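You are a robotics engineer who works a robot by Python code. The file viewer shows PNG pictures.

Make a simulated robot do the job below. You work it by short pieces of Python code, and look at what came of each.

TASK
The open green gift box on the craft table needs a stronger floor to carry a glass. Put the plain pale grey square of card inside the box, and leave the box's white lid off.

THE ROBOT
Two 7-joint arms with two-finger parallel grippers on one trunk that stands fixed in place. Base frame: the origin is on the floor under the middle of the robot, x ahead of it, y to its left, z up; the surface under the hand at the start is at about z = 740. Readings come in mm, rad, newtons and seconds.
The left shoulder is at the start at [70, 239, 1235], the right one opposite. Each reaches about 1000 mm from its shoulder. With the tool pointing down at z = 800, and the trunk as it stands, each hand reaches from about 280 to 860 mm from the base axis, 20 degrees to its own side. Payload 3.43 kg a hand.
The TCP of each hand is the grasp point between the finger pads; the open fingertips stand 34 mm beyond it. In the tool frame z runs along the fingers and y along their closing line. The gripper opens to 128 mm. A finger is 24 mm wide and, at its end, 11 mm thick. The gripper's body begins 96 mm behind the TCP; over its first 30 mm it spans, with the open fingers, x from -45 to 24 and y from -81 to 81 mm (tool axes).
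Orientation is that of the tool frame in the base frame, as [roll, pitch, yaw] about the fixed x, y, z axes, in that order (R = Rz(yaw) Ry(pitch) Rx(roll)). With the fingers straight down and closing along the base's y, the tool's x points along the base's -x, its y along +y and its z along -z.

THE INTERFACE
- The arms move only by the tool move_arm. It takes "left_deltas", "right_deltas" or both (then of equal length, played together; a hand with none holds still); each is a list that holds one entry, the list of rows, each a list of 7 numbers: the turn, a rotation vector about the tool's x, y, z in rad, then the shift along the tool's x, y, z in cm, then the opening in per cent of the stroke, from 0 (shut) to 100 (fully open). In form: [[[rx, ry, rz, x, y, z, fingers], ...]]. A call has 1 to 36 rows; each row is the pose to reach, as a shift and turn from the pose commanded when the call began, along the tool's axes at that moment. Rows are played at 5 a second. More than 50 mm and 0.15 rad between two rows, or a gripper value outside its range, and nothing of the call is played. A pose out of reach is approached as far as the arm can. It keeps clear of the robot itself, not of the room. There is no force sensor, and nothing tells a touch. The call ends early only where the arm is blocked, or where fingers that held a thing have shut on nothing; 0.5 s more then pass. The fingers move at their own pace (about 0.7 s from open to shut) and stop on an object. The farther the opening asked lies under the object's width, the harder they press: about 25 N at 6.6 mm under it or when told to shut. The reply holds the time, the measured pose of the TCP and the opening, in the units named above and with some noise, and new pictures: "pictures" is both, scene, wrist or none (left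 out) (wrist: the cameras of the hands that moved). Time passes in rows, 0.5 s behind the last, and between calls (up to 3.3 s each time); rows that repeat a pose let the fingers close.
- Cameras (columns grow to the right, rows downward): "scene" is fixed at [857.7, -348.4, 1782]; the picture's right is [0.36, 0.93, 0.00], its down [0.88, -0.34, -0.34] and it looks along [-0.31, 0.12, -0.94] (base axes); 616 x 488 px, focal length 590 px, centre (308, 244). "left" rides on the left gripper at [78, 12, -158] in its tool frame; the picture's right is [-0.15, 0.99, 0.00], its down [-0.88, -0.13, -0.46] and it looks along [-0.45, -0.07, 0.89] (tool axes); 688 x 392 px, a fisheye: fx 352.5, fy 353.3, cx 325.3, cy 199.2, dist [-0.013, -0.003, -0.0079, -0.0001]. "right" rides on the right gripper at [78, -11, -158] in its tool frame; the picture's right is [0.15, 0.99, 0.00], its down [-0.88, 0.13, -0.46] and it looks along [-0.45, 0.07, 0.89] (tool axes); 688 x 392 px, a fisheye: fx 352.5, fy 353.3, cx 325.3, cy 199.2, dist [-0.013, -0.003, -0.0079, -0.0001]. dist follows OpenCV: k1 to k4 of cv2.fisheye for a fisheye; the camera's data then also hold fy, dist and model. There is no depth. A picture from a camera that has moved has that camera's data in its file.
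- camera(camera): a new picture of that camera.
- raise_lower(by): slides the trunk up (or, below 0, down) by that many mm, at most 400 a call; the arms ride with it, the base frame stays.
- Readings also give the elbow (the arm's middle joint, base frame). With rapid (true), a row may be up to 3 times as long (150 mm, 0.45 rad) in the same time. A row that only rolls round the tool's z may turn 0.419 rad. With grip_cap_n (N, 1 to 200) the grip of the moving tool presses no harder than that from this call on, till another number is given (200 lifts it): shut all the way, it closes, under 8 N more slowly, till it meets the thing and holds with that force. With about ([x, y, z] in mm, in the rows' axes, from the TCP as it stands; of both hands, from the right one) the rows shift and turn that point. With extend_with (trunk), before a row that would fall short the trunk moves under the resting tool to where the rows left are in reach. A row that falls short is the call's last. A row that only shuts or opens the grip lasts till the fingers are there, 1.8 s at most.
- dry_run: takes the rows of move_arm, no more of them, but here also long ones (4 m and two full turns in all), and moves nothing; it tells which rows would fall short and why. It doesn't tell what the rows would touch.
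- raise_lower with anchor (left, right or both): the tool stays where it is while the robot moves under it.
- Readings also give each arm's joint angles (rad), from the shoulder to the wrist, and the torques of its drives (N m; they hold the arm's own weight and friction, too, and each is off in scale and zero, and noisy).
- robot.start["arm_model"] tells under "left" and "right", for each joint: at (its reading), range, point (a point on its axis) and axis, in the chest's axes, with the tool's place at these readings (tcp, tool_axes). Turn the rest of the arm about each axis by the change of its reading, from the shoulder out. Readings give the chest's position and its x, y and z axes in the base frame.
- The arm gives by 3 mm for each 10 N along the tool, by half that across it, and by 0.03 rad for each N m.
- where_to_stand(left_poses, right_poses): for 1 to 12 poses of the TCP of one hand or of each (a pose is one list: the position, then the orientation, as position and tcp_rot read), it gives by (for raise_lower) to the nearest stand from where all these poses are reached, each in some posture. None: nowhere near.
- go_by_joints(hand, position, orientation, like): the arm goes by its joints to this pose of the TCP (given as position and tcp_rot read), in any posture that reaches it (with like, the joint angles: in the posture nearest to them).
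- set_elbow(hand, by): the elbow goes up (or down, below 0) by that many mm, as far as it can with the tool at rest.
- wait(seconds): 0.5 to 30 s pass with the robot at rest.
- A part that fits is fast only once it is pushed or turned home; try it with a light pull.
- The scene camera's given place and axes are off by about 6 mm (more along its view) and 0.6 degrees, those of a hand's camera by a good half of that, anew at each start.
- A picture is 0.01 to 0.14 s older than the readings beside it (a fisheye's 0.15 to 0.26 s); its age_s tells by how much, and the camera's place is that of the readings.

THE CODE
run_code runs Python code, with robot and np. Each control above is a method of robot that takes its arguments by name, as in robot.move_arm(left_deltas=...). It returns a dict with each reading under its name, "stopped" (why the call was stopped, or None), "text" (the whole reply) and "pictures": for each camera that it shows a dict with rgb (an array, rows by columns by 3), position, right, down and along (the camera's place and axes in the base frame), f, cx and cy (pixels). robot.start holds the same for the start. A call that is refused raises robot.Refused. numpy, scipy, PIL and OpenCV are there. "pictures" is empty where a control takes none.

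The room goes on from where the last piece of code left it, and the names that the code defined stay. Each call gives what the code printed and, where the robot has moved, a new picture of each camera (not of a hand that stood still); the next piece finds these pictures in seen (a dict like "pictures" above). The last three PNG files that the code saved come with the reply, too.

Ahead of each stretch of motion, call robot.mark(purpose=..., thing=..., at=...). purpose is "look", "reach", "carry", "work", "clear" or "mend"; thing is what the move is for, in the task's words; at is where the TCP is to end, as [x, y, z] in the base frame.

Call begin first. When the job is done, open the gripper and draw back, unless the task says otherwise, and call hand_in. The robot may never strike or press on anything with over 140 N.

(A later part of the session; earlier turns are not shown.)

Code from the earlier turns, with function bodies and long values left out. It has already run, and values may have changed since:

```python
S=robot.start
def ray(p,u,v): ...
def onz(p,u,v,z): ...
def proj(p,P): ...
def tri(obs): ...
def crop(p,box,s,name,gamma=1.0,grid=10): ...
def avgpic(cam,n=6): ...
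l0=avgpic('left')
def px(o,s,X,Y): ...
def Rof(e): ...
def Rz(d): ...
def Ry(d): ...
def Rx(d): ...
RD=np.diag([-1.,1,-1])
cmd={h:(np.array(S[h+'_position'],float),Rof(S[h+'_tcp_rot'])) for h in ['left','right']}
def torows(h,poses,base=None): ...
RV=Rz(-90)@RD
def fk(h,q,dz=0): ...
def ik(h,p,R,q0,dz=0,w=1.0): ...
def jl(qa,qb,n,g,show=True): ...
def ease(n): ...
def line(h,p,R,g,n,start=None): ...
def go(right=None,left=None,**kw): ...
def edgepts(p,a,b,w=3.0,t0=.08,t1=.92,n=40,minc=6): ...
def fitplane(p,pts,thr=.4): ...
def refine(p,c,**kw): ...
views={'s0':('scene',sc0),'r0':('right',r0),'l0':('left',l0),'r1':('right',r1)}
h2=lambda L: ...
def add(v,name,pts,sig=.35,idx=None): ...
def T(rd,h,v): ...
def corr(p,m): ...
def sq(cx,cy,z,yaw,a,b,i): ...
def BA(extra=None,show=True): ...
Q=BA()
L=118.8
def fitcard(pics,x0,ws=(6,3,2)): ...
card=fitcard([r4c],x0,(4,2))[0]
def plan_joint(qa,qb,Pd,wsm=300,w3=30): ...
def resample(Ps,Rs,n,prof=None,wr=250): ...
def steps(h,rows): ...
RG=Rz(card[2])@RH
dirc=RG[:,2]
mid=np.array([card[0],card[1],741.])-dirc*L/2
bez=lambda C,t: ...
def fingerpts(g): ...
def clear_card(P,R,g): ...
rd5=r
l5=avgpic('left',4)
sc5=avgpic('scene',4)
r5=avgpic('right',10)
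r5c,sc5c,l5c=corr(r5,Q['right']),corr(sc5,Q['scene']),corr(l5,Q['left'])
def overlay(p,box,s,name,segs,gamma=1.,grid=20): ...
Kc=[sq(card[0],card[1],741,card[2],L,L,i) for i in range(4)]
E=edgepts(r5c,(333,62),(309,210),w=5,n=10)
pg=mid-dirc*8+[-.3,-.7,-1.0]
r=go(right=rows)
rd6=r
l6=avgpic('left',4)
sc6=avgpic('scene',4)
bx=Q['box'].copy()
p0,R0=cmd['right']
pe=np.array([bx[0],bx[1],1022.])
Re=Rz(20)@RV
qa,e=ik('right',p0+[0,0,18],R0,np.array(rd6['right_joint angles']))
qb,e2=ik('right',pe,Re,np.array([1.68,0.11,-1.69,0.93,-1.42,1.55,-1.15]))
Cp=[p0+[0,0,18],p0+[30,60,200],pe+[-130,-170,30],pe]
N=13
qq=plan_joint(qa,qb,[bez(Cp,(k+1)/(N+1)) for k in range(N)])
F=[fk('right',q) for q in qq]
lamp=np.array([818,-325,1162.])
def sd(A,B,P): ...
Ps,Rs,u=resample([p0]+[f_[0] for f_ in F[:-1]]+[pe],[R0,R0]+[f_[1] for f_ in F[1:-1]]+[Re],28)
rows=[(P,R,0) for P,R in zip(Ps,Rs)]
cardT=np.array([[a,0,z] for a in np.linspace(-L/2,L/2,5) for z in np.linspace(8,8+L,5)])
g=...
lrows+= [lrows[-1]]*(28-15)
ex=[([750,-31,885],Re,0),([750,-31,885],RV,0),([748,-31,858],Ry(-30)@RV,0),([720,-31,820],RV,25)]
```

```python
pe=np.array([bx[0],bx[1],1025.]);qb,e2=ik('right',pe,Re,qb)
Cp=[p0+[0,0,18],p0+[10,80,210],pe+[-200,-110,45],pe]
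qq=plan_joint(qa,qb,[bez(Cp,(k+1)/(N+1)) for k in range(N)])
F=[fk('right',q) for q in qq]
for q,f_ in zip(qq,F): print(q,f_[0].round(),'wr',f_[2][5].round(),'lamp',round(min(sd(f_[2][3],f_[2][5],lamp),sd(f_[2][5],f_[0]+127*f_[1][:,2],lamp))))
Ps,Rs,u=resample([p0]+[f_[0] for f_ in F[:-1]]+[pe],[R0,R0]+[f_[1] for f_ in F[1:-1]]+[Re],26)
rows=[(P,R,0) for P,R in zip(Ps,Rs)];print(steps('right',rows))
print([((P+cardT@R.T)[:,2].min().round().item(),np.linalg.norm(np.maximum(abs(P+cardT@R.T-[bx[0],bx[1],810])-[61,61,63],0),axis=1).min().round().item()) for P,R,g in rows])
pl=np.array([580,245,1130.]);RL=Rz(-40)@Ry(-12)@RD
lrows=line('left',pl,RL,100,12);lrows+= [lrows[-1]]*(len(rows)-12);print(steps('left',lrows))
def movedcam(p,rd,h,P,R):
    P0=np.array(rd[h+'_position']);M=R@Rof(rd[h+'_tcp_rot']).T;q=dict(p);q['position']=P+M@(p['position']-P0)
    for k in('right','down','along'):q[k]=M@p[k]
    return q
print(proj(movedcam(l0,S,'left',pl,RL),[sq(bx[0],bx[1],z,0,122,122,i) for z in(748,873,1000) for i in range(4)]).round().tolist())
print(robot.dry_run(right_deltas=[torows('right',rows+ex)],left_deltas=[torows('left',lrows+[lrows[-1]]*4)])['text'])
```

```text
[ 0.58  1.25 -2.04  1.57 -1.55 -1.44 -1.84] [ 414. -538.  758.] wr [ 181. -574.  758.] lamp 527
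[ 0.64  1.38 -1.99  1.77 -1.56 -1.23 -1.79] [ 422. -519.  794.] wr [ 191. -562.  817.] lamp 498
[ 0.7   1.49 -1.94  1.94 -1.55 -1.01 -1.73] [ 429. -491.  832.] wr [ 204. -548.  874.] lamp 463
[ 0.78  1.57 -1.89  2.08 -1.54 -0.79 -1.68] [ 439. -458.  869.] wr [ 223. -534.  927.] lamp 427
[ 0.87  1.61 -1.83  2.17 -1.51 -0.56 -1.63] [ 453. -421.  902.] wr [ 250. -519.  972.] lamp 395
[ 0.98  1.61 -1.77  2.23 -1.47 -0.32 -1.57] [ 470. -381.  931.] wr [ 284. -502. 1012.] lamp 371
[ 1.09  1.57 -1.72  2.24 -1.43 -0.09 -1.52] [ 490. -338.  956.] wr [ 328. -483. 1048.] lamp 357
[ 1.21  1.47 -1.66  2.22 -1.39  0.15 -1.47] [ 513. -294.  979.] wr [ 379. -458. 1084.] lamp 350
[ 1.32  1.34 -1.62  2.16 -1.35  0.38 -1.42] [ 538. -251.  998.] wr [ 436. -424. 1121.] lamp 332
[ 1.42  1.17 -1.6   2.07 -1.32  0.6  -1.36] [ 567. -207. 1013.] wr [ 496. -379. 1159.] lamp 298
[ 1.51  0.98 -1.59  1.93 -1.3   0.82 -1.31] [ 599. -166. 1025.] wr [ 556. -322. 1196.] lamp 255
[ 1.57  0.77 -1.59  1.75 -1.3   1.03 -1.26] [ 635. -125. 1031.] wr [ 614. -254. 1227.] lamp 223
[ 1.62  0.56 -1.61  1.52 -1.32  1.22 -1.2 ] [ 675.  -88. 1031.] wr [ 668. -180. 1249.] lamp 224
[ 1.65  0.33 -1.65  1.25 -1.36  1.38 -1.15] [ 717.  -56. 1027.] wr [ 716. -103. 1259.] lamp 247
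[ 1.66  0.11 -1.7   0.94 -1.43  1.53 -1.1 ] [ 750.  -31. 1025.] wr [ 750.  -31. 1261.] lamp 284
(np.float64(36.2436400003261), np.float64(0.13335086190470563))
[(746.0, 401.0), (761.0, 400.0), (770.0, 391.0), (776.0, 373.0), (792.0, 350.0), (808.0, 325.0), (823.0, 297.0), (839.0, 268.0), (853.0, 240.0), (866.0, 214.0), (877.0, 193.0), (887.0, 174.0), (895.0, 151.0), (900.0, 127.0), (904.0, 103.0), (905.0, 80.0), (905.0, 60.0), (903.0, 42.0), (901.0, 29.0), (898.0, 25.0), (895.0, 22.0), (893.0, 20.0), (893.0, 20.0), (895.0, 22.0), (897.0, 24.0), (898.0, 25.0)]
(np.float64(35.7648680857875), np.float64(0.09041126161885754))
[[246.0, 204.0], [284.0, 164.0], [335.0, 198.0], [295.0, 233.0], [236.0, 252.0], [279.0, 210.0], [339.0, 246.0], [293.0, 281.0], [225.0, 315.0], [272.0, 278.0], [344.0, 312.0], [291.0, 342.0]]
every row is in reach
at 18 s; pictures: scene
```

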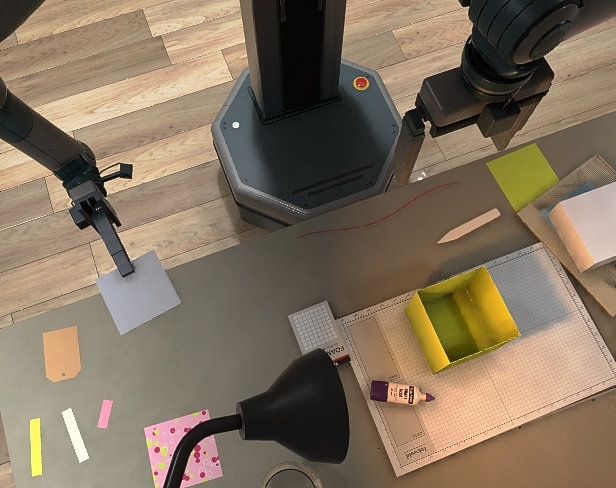

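```python
pl=np.array([600,235,1110.]);RL=Rz(-45)@Ry(-24)@RD
lrows=line('left',pl,RL,100,12);lrows+= [lrows[-1]]*(len(rows)-12);print(steps('left',lrows))
t=robot.dry_run(right_deltas=[torows('right',rows+ex)],left_deltas=[torows('left',lrows+[lrows[-1]]*4)])['text'];print(t)
if t.startswith('every'):
    robot.mark(purpose='carry',thing='plain pale grey square of card',at=pe.tolist())
    r=go(right=rows,left=lrows);rd7=r
    r7=avgpic('right',6);l7=avgpic('left',6);sc7=avgpic('scene',6)
    crop(r7,(180,0,480,300),4,'a.png',.7,20)
    crop(l7,(200,80,460,300),4,'b.png',.7,20)
```

```text
(np.float64(34.696568322610695), np.float64(0.10994975336229836))
every row is in reach
right pos [749.7, -31.2, 1024.7] err [-0.72 -0.14 -0.3 ] rot err deg [-0.01  0.03 -0.05] gap 0.2
 q [1.717, 0.126, -1.792, 0.993, -1.342, 1.478, -1.079] tau [34.71, 0.79, 8.12, -1.18, -0.05, 0.37, -0.22] elbow [495.2, -259.9, 1286.5]
left pos [599.7, 235.2, 1110.5] err [-0.3  0.2  0.5] rot err deg [-0.12 -0.38  0.02] gap 127.9
 q [1.564, 0.958, -1.279, 2.018, -1.574, 1.422, -2.861] tau [16.79, 2.04, 6.05, -1.28, -0.31, 0.21, 0.68] elbow [342.8, 571.2, 1239.7]
stopped None t 25.1 chest [4.9, 2.7, 1231.6]
at 25 s; pictures: scene, right, left, a.png, b.png
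```

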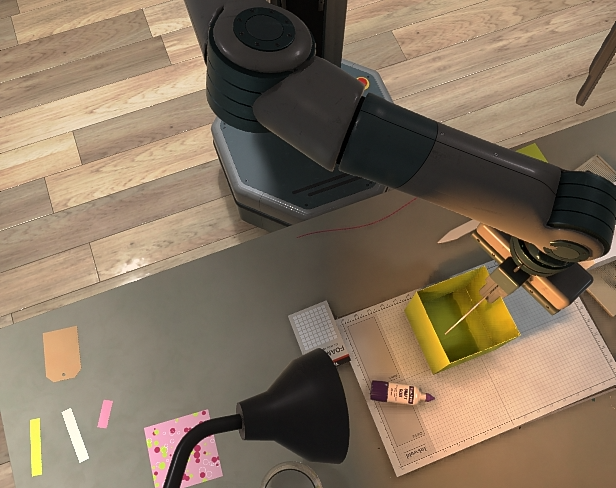

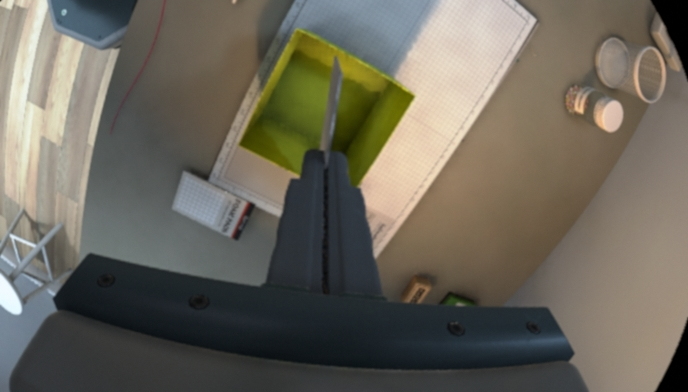

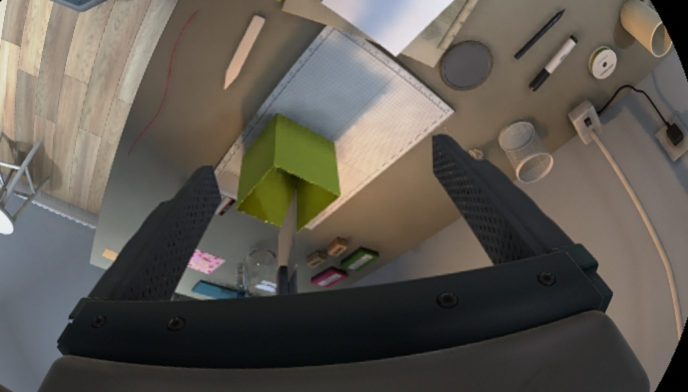

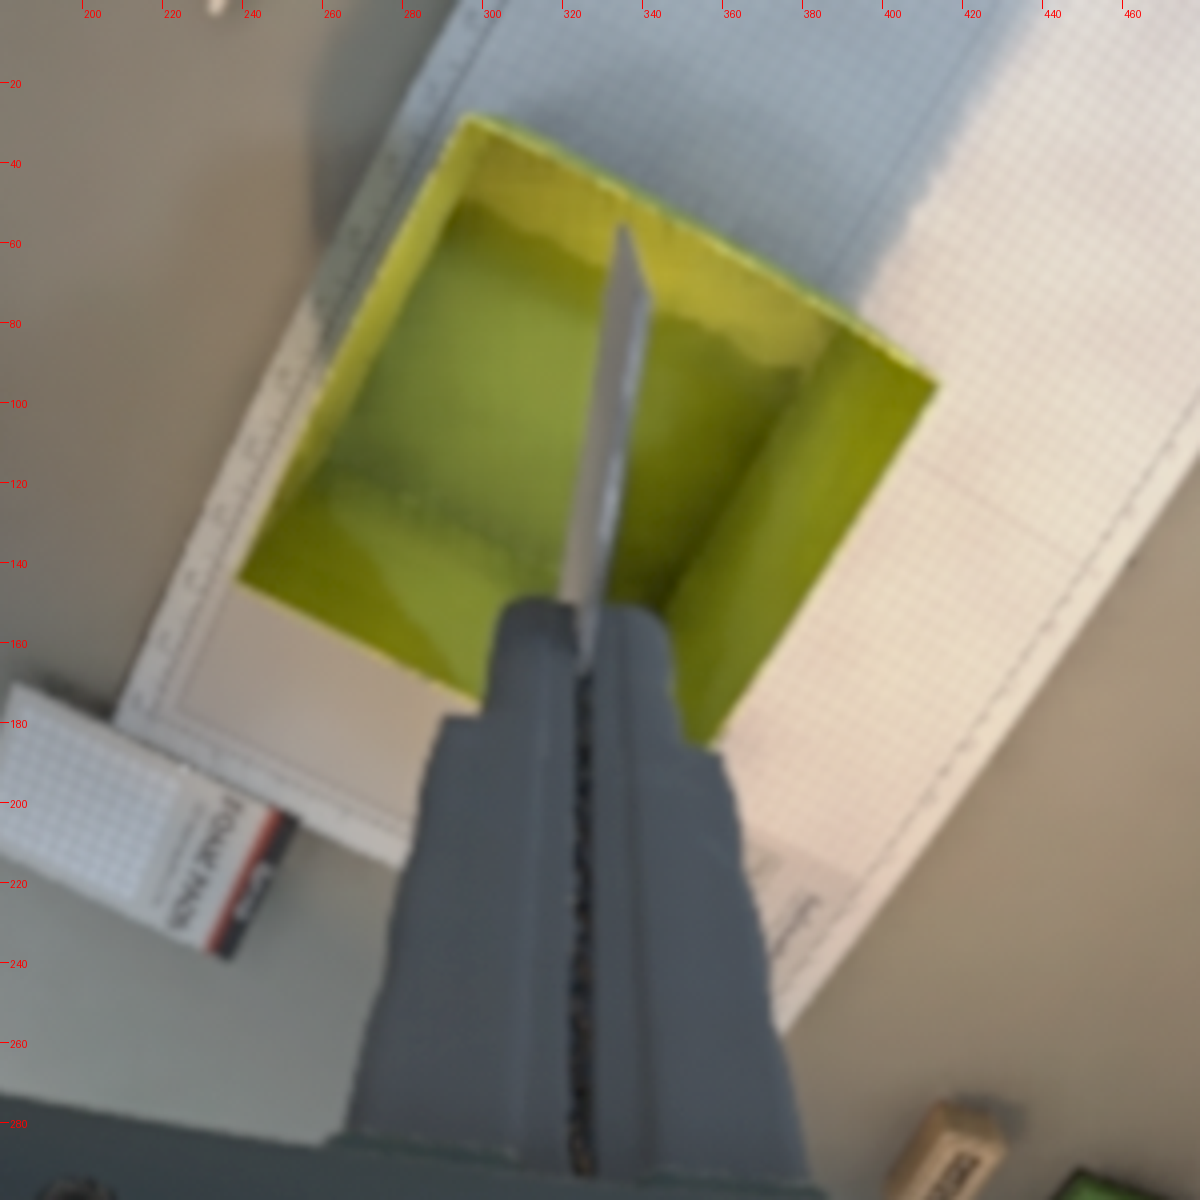

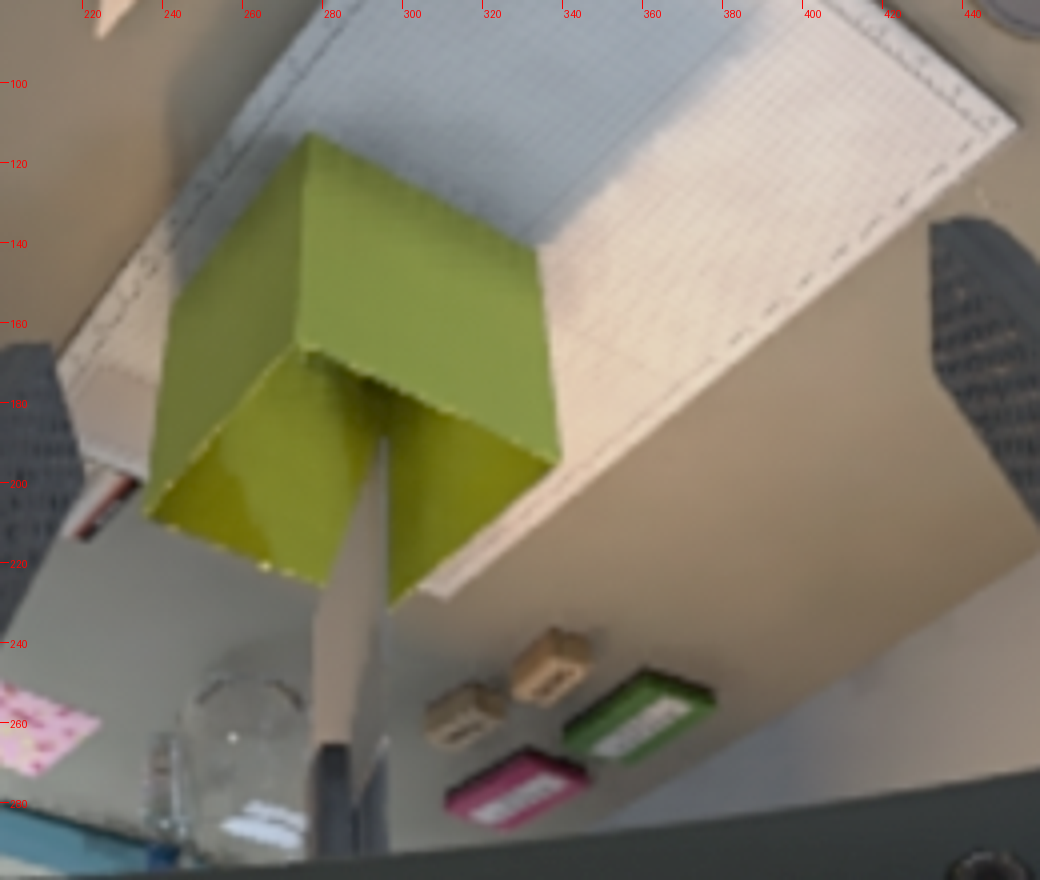

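```python
views['r7']=('right',r7);views['l7']=('left',l7)
add('r7','box',[px((180,0),4,*a) for a in [(233,581),(465,117),(942,385)]],.4)
add('l7','box',[px((200,80),4,*a) for a in [(143,515),(298,340),(563,461),(392,609)]],.4)
add('l7','box',[px((200,80),4,*a) for a in [(172,298),(309,130),(536,250)]],.5,[4,5,6])
add('l7','mat',[px((200,80),4,446,599),px((200,80),4,1019,125)],.5,[0,2]);add('r7','mat',[(538,21)],.8,[2])
add('l7','gr',[px((200,80),4,98,39)],.8,[2])
Q=BA(extra=lambda Q:[(Q['zt'][0]-740)/.8])
r7c,l7c,sc7c=corr(r7,Q['right']+Q['r7']),corr(l7,Q['left']+Q['l7']),corr(sc7,Q['scene'])
bx=Q['box']
def cardsegs(rd,ox=0,oz=8,col='red'):
    K=[T(rd,'right',[ox+a*L/2,0,oz+z]) for a,z in[(-1,0),(1,0),(1,L),(-1,L)]];return [(K[i],K[(i+1)%4],col) for i in range(4)]
def boxsegs(b,col='cyan'):
    return [(sq(b[0],b[1],z,b[2],b[3],b[4],i),sq(b[0],b[1],z,b[2],b[3],b[4],(i+1)%4),col) for z in b[5:7] for i in range(4)]
overlay(r7c,(225,15,425,195),6,'a.png',cardsegs(rd7)+boxsegs(bx),.7)
overlay(l7c,(220,100,360,290),6,'b.png',cardsegs(rd7)+boxsegs(bx),.7)
overlay(sc7c,(390,250,540,390),7,'c.png',cardsegs(rd7)+boxsegs(bx),.7)
```

```text
scene [ 1.15  2.91  4.51  0.53  0.24 -0.22] +- [2.53 2.74 1.94 0.15 0.14 0.11]
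left [ 0.42 -0.62  2.21  0.26  0.22 -0.13] +- [1.37 1.37 1.74 0.14 0.12 0.13]
right [ 0.68 -2.52 -0.67 -0.18 -0.09 -0.23] +- [1.16 1.2  1.27 0.12 0.1  0.12]
zt [740.41] +- [0.77]
card [ 528.21 -548.11   27.29  118.5 ] +- [1.2  1.1  0.13 0.3 ]
box [747.81 -30.77  -0.04 121.51 121.05 746.58 871.13] +- [1.05 1.11 0.14 0.4  0.4  1.27 1.07]
r0 [ 0.27  0.01  0.27 -0.02  0.02 -0.  ] +- [0.49 0.48 0.48 0.08 0.08 0.07]
l0 [-0.01 -0.05  0.1   0.04 -0.   -0.12] +- [0.48 0.47 0.49 0.08 0.08 0.1 ]
r1 [-0.25 -0.54  1.08  0.05 -0.02  0.  ] +- [0.43 0.48 0.62 0.09 0.08 0.08]
r2 [-0.23  0.21 -1.49 -0.04 -0.04  0.01] +- [0.45 0.44 0.69 0.09 0.09 0.09]
r7 [ 0.26  0.13 -0.19 -0.02  0.03 -0.04] +- [0.5  0.48 0.49 0.1  0.09 0.09]
l7 [ 0.03  0.01 -0.05  0.    0.03  0.1 ] +- [0.48 0.48 0.49 0.08 0.08 0.1 ]
card2 [ 540.53 -521.03   26.43] +- [1.21 1.12 0.18]
rms 0.6491213237513503 [(('l7', ('box', 4)), [0.0, 3.0])]
at 25 s; pictures: a.png, b.png, c.png
```

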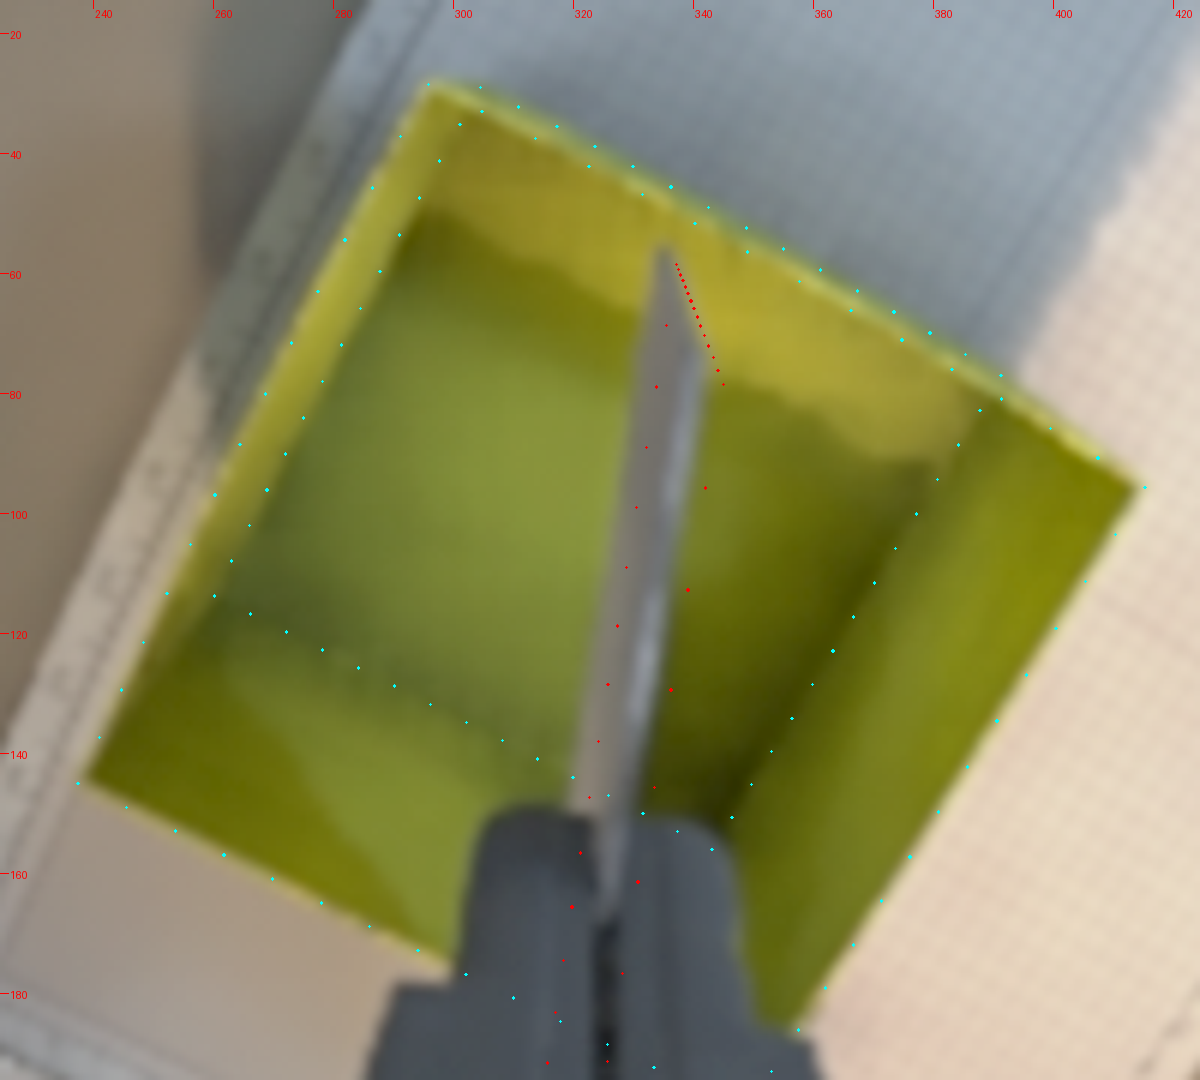

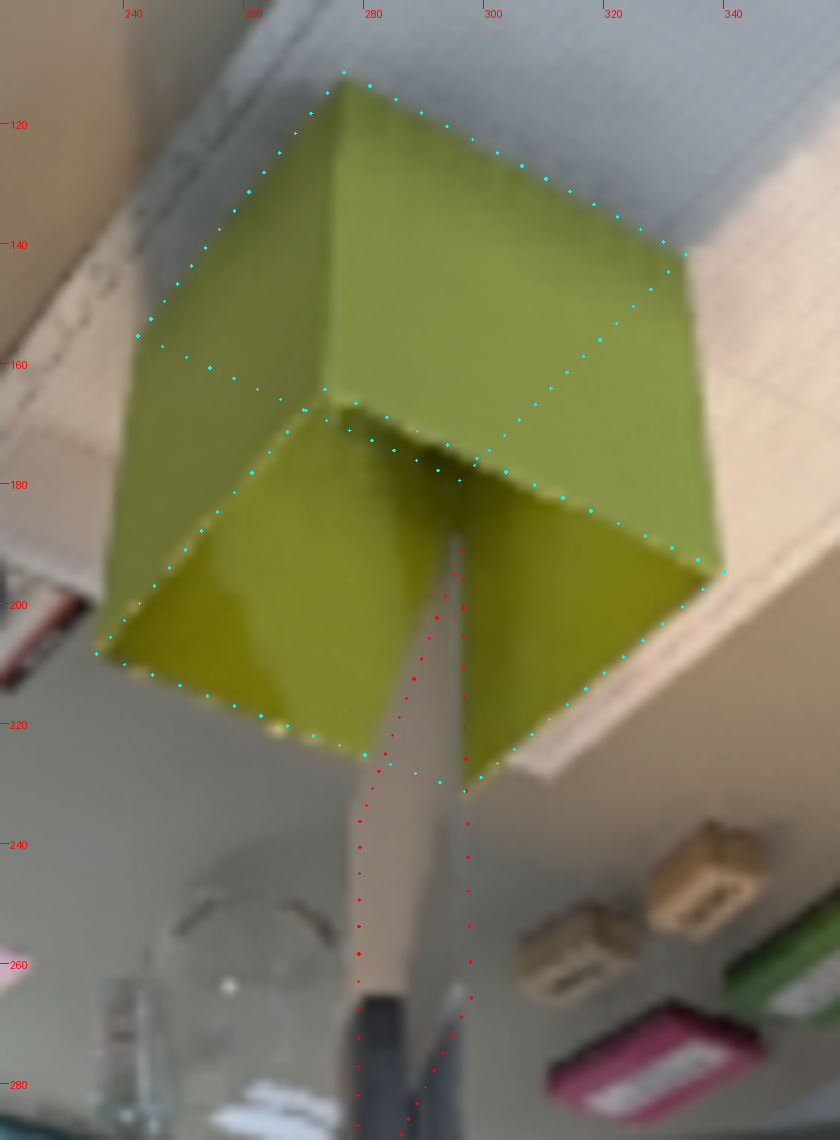

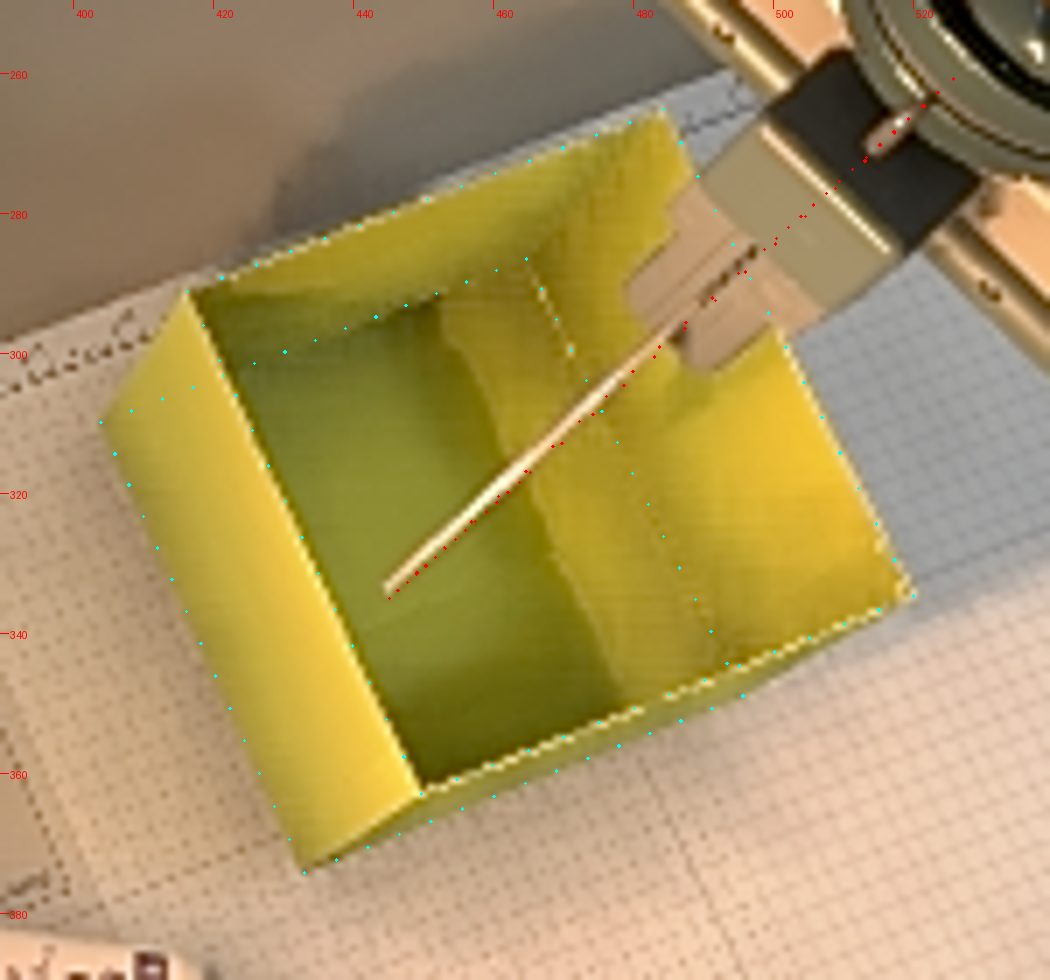

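```python
held=[]  # cam id, view name or None, picture, reading, corner (a,z), pixel, sigma
held+=[('right',r7,rd7,(1,1),px((225,15),6,665,241),.6),('right',r7,rd7,(1,0),px((225,15),6,701,352),1.0)]
held+=[('l7',l7,rd7,(1,1),px((220,100),6,456,532),.6),('l7',l7,rd7,(-1,1),px((220,100),6,354,808),1.2),('l7',l7,rd7,(1,0),px((220,100),6,460,985),.8)]
held+=[('scene',sc7,rd7,(-1,1),px((390,250),7,384,592),.5)]
k6=refine(sc6,[px((80,210),8,*a) for a in[(119,561),(592,318),(816,745),(333,1006)]])
for c_,u in zip([(-1,0),(1,0),(1,1),(-1,1)],k6): held.append(('scene',sc6,rd6,c_,u,.6))
def hp(hv,c_,Lc): return np.array([hv[0],0,hv[1]+Lc/2])+Ry(hv[2])@[c_[0]*Lc/2,0,(c_[1]-.5)*Lc]
def heldres(Q,hv):
    R=[]
    for c,p,rd,c_,u,s in held:
        m=Q[c] if c in('scene','right','left') else Q[c]+Q[views[c][0]]
        R+=list((proj(corr(p,m),T(rd,'right',hp(hv,c_,Q['card'][3])))[0]-u)/s)
    return np.array(R)
hv0=np.array([0,8.,0]);J=np.stack([(heldres(Q,hv0+e*.1)-heldres(Q,hv0))*10 for e in np.eye(3)],1);Jp=np.linalg.pinv(J)
def extra(Q):
    r_=heldres(Q,hv0);return np.r_[(Q['zt'][0]-740)/.8,r_-J@(Jp@r_)]
Q=BA(extra=extra);hv=hv0-Jp@heldres(Q,hv0);print('in hand',hv,heldres(Q,hv));bx=Q['box']
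```

```text
inl [28, 39, 40, 40] shift [0.35 0.39 0.5  0.71]
scene [ 2.68  2.97  5.67  0.45  0.26 -0.19] +- [2.44 2.59 1.6  0.14 0.13 0.08]
left [ 1.58  0.74  3.92  0.22  0.22 -0.07] +- [1.1  1.2  1.57 0.13 0.12 0.11]
right [ 2.69 -1.27  0.11 -0.25 -0.12 -0.18] +- [0.53 0.93 1.12 0.11 0.1  0.1 ]
zt [740.65] +- [0.78]
card [ 530.29 -546.46   27.22  118.42] +- [0.85 0.63 0.11 0.26]
box [749.82 -30.46  -0.09 121.15 120.59 747.92 872.16] +- [0.53 0.88 0.12 0.37 0.35 1.13 0.94]
r0 [ 0.17  0.06  0.43 -0.03 -0.02 -0.01] +- [0.47 0.48 0.5  0.08 0.07 0.07]
l0 [-0.1   0.09  0.08  0.01 -0.03 -0.1 ] +- [0.47 0.47 0.49 0.08 0.08 0.1 ]
r1 [-0.22 -0.49  0.98  0.04 -0.01  0.01] +- [0.41 0.46 0.57 0.09 0.08 0.08]
r2 [-0.19  0.27 -1.57 -0.04 -0.03  0.01] +- [0.44 0.44 0.66 0.09 0.08 0.09]
r7 [ 0.25 -0.17 -0.36  0.06  0.03 -0.04] +- [0.45 0.45 0.51 0.09 0.08 0.09]
l7 [ 0.19 -0.04  0.01  0.03  0.07  0.09] +- [0.48 0.47 0.49 0.08 0.08 0.1 ]
card2 [ 542.56 -519.44   26.38] +- [0.88 0.68 0.17]
rms 0.6670001291400389 [(('l7', ('box', 4)), [-0.1, 2.8]), (('l7', ('gr', 2)), [0.7, -2.1])]
in hand [ 1.12 10.36  0.07] [-0.03  0.79  0.34 -0.23 -0.07  1.44  0.09  0.08  0.85 -0.83  0.15 -0.52  0.07  0.4  -0.4  -0.1   0.62 -0.38  0.84  0.59]
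at 25 s; pictures: none, as the robot has not moved
```

```python
L=118.4;ox,oz=1.1,10.3
p0,R0=cmd['right'];p1=np.array([750.2,-31.5,897.])
rows=[]
for s in ease(10):
    t=np.clip((s-.3)/.7,0,1);yaw=20-10*t
    P=p0+(p1-p0)*s;P[:2]=(p0+(p1-p0)*min(1,s*5))[:2]
    rows.append((P,Rz(yaw)@RV,0))
robot.mark(purpose='carry',thing='plain pale grey square of card',at=[744,-31.5,861])
r=go(right=rows);rd8=r
r8=avgpic('right',6);l8=avgpic('left',6);sc8=avgpic('scene',6)
r8c,l8c,sc8c=corr(r8,Q['right']),corr(l8,Q['left']+Q['l7']),corr(sc8,Q['scene'])
overlay(r8c,(200,20,470,270),4,'a.png',cardsegs(rd8,ox,oz)+boxsegs(bx),.7)
overlay(l8c,(220,100,360,290),6,'b.png',cardsegs(rd8,ox,oz)+boxsegs(bx),.7)
overlay(sc8c,(390,250,540,390),7,'c.png',cardsegs(rd8,ox,oz)+boxsegs(bx),.7)
```

```text
right pos [750.6, -31.4, 895.9] err [ 0.4  0.1 -1.1] rot err deg [-0.13  0.07  0.1 ] gap 0.2
 q [1.553, 0.096, -1.878, 0.937, -1.403, 1.312, -0.923] tau [34.39, 0.35, 7.24, -0.36, -0.16, 0.22, -0.15] elbow [498.6, -249.7, 1217.4]
stopped None t 27.6 chest [6.4, 1.4, 1234.7]
at 28 s; pictures: scene, right, a.png, b.png, c.png
```

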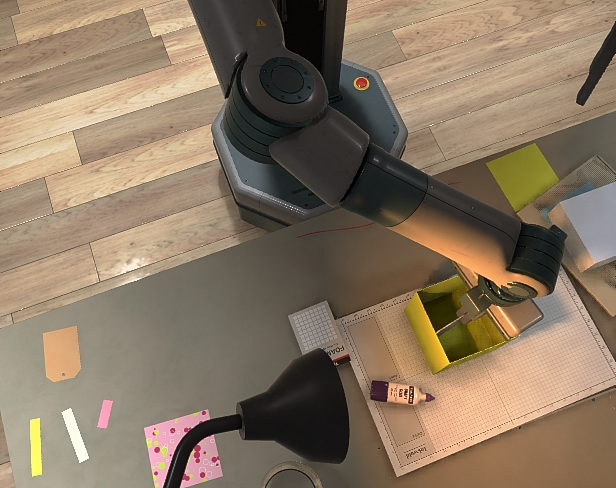

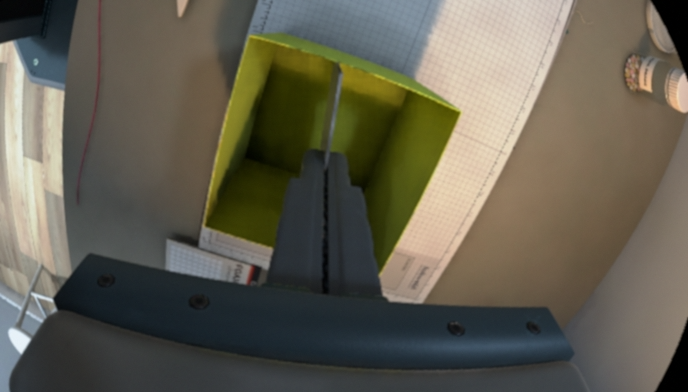

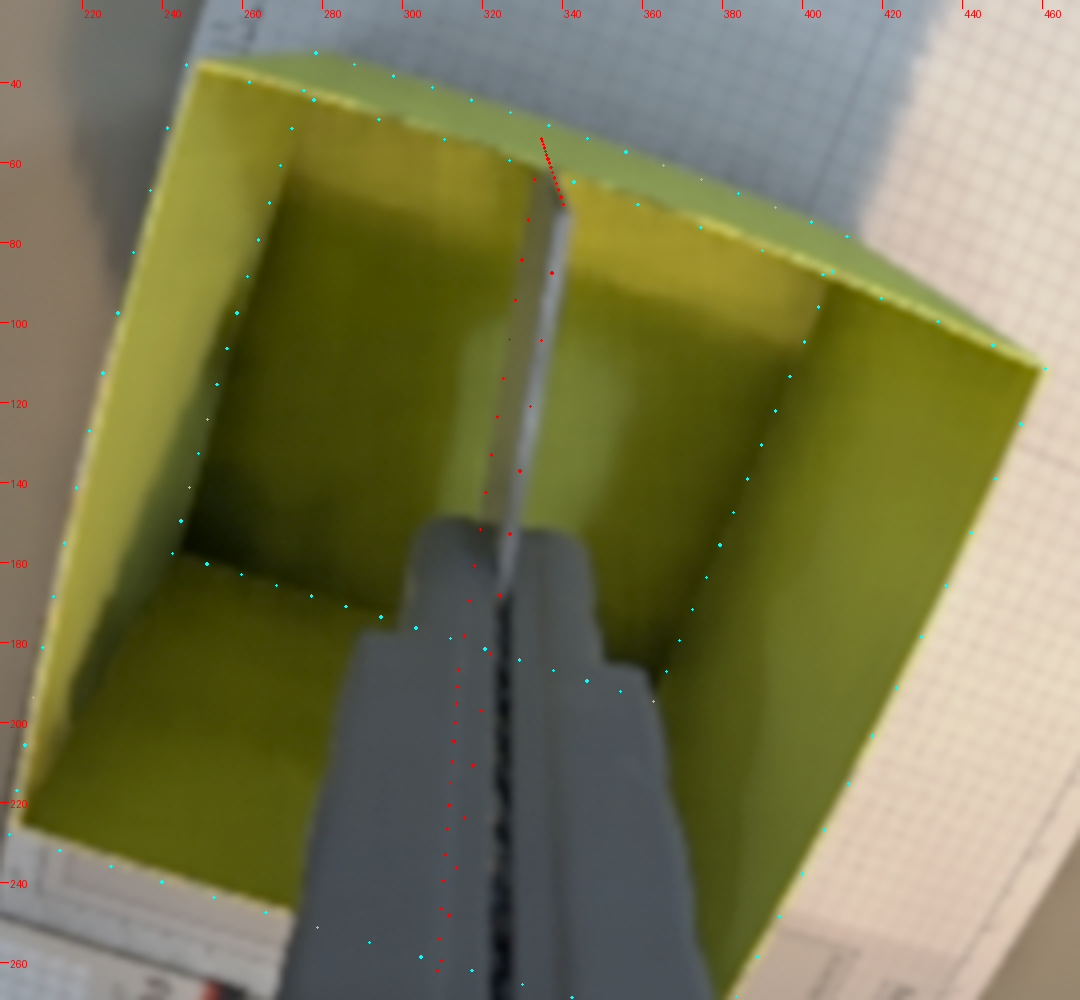

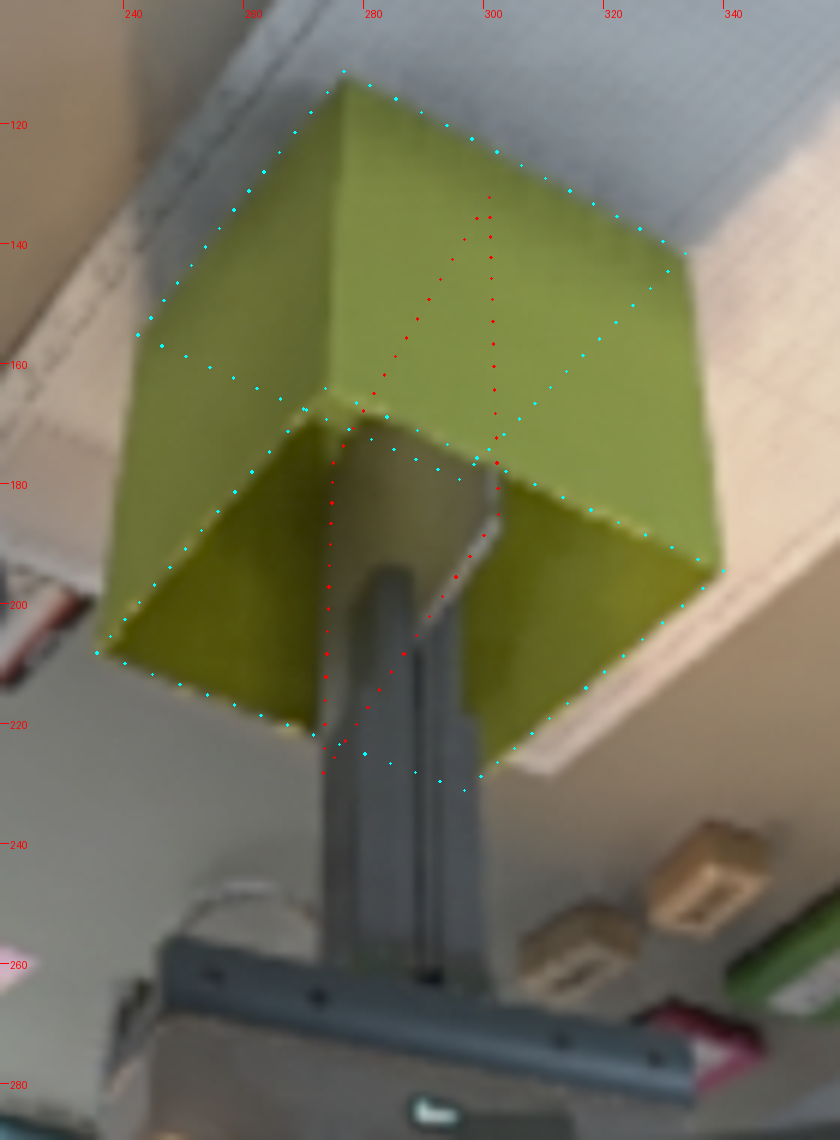

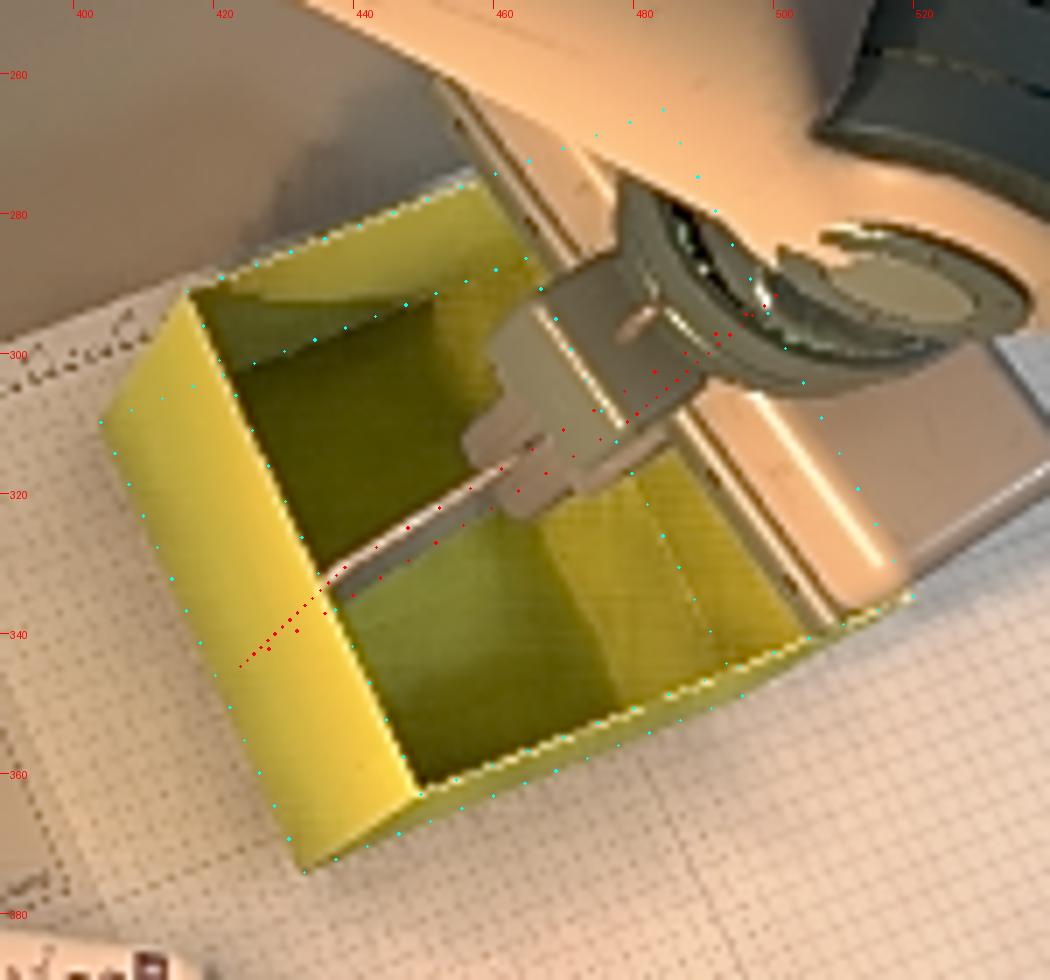

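```python
ZB=oz+L;p0,R0=cmd['right'];b0=p0+R0[:,2]*ZB;b1=np.array([807.5,-31.1,750.5])
rows=[];n=11
for i,s in enumerate(ease(n)):
    t=min(1,(i+1)/5);yaw=10*(1-t*t*(3-2*t))
    R=Ry(-30*s)@Rz(yaw)@RV;b=b0+(b1-b0)*s;b[2]=b0[2]+(b1[2]-b0[2])*s**1.6;b[1]=b0[1]+(b1[1]-b0[1])*t
    rows.append((b-R[:,2]*ZB,R,0))
print(steps('right',rows),rows[-1][0])
r=go(right=rows);rd9=r
r9=avgpic('right',6);l9=avgpic('left',6);sc9=avgpic('scene',6)
r9c,l9c,sc9c=corr(r9,Q['right']),corr(l9,Q['left']+Q['l7']),corr(sc9,Q['scene'])
overlay(r9c,(200,20,500,290),4,'a.png',cardsegs(rd9,ox,oz)+boxsegs(bx),.7)
overlay(l9c,(200,100,360,290),6,'b.png',cardsegs(rd9,ox,oz)+boxsegs(bx),.7)
overlay(sc9c,(390,250,540,390),7,'c.png',cardsegs(rd9,ox,oz)+boxsegs(bx),.7)
```

```text
(np.float64(5.9464300763790785), np.float64(0.07541517178730989)) [743.15 -31.1  861.96]
right pos [742.0, -31.6, 863.1] err [-1.15 -0.5   1.14] rot err deg [ 0.06  0.06 -0.1 ] gap 0.2
 q [1.607, 0.213, -2.096, 1.492, -2.101, 0.974, 0.012] tau [31.44, -0.83, 9.32, 0.08, -0.62, 0.28, -0.21] elbow [493.5, -300.3, 1234.6]
stopped None t 30.4 chest [6.0, 1.9, 1233.6]
at 30 s; pictures: scene, right, a.png, b.png, c.png
```

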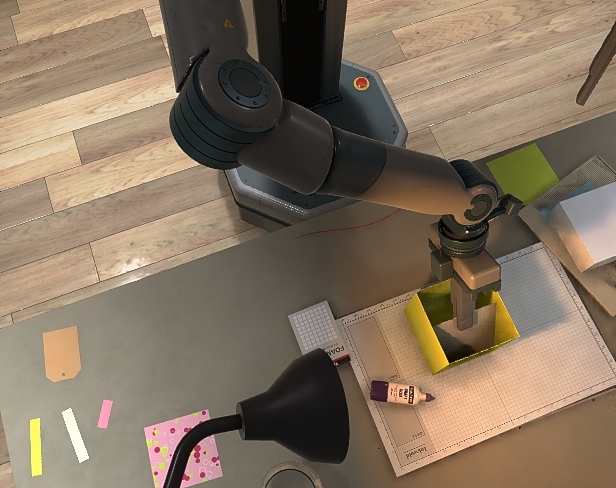

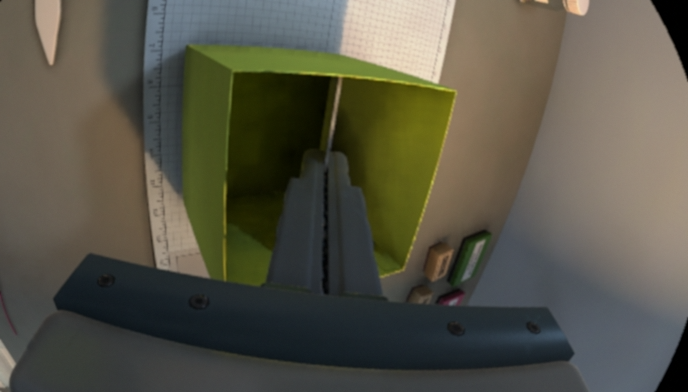

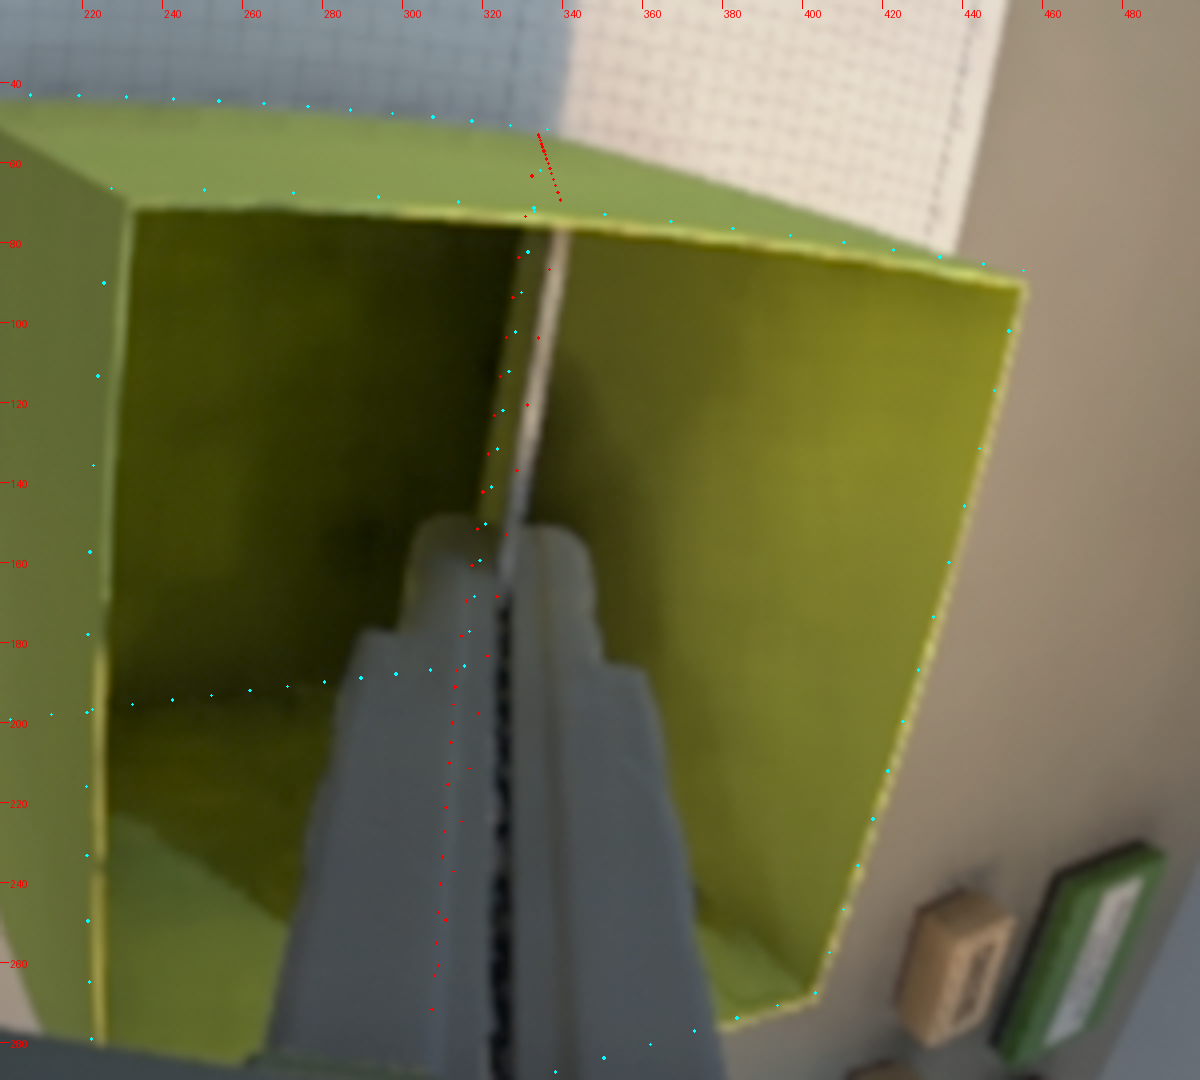

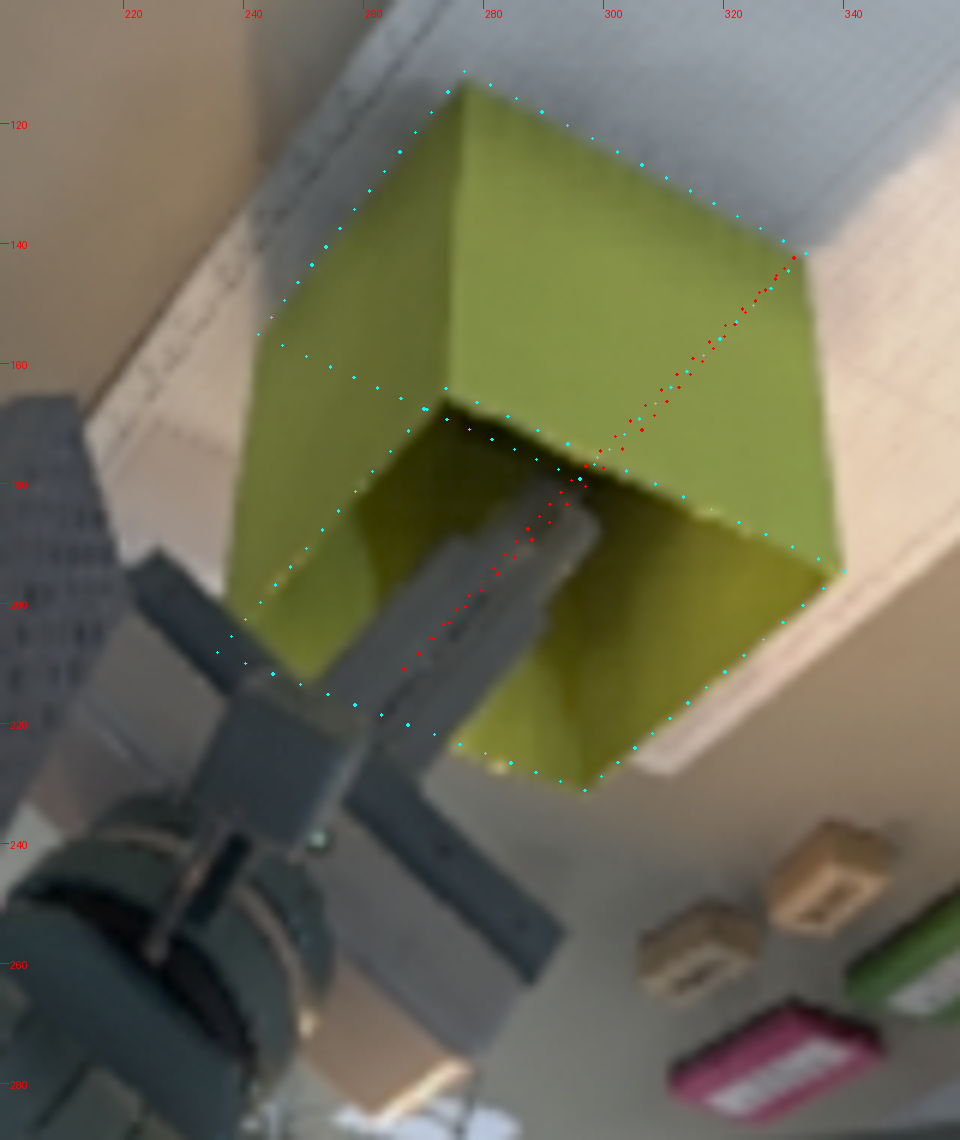

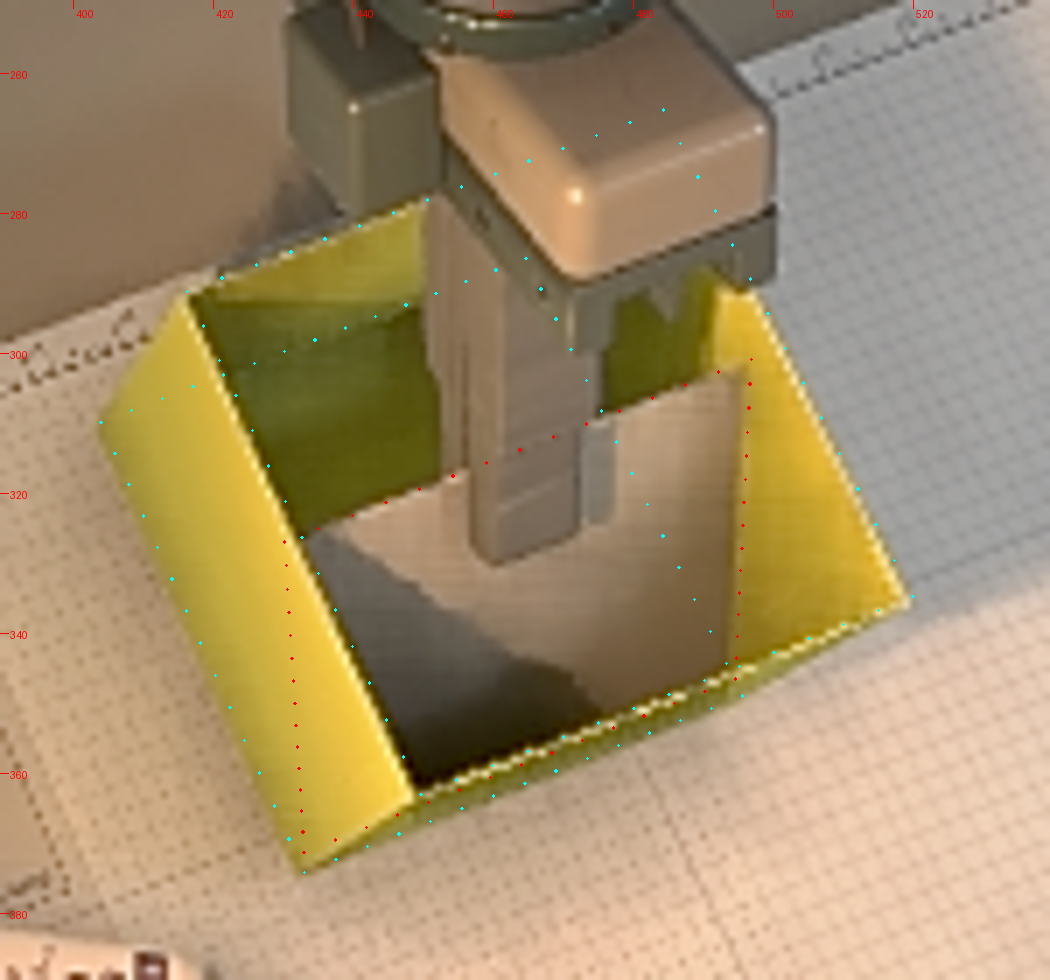

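```python
p0,R0=cmd['right'];O=np.array([809.,-31.1,749.5])
rows=[(p0,R0,13)]
for i,s in enumerate(ease(8)):
    th=30*(1-s);ph=np.radians(34+18*s);g=16.6+(38-16.6)*min(1,(i+1)/7);zc=12+8*s
    R=Ry(-th)@RV;E=O+L*np.array([-np.sin(ph),0,np.cos(ph)])
    rows.append((E+g/2*R[:,1]-zc*R[:,2],R,g/1.28))
    print(rows[-1][0],'rim clearance',round((E-[691.5,-31.1,872])@R[:,1]-17,1))
rows+=line('right',rows[-1][0]+[0,0,35],RV,rows[-1][2],5,start=rows[-1])
print(steps('right',rows))
robot.mark(purpose='clear',thing='plain pale grey square of card',at=rows[-1][0].tolist())
r=go(right=rows);rd10=r
r10=avgpic('right',6);sc10=avgpic('scene',6)
crop(r10,(180,10,500,290),4,'a.png',.6,20)
crop(sc10,(390,250,540,390),7,'c.png',.7)
```

```text
[744.16 -31.1  862.3 ] rim clearance 14.7
[742.66 -31.1  861.12] rim clearance 13.2
[740.36 -31.1  858.73] rim clearance 11.2
[738.03 -31.1  855.28] rim clearance 9.2
[736.24 -31.1  851.15] rim clearance 7.7
[735.27 -31.1  847.  ] rim clearance 7.1
[735.24 -31.1  843.73] rim clearance 7.1
[734.7  -31.1  842.39] rim clearance 7.2
(np.float64(10.3599999999999), np.float64(0.0961294627075002))
right pos [733.7, -31.0, 877.7] err [-1.    0.1   0.31] rot err deg [-0.06 -0.32 -0.05] gap 37.4
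 q [1.55, 0.122, -1.916, 1.03, -1.412, 1.257, -0.681] tau [34.48, -0.01, 8.54, -0.59, -0.02, 0.38, -0.16] elbow [499.6, -259.8, 1212.6]
stopped None t 33.8 chest [6.1, 2.1, 1233.6]
at 34 s; pictures: scene, right, a.png, c.png
```

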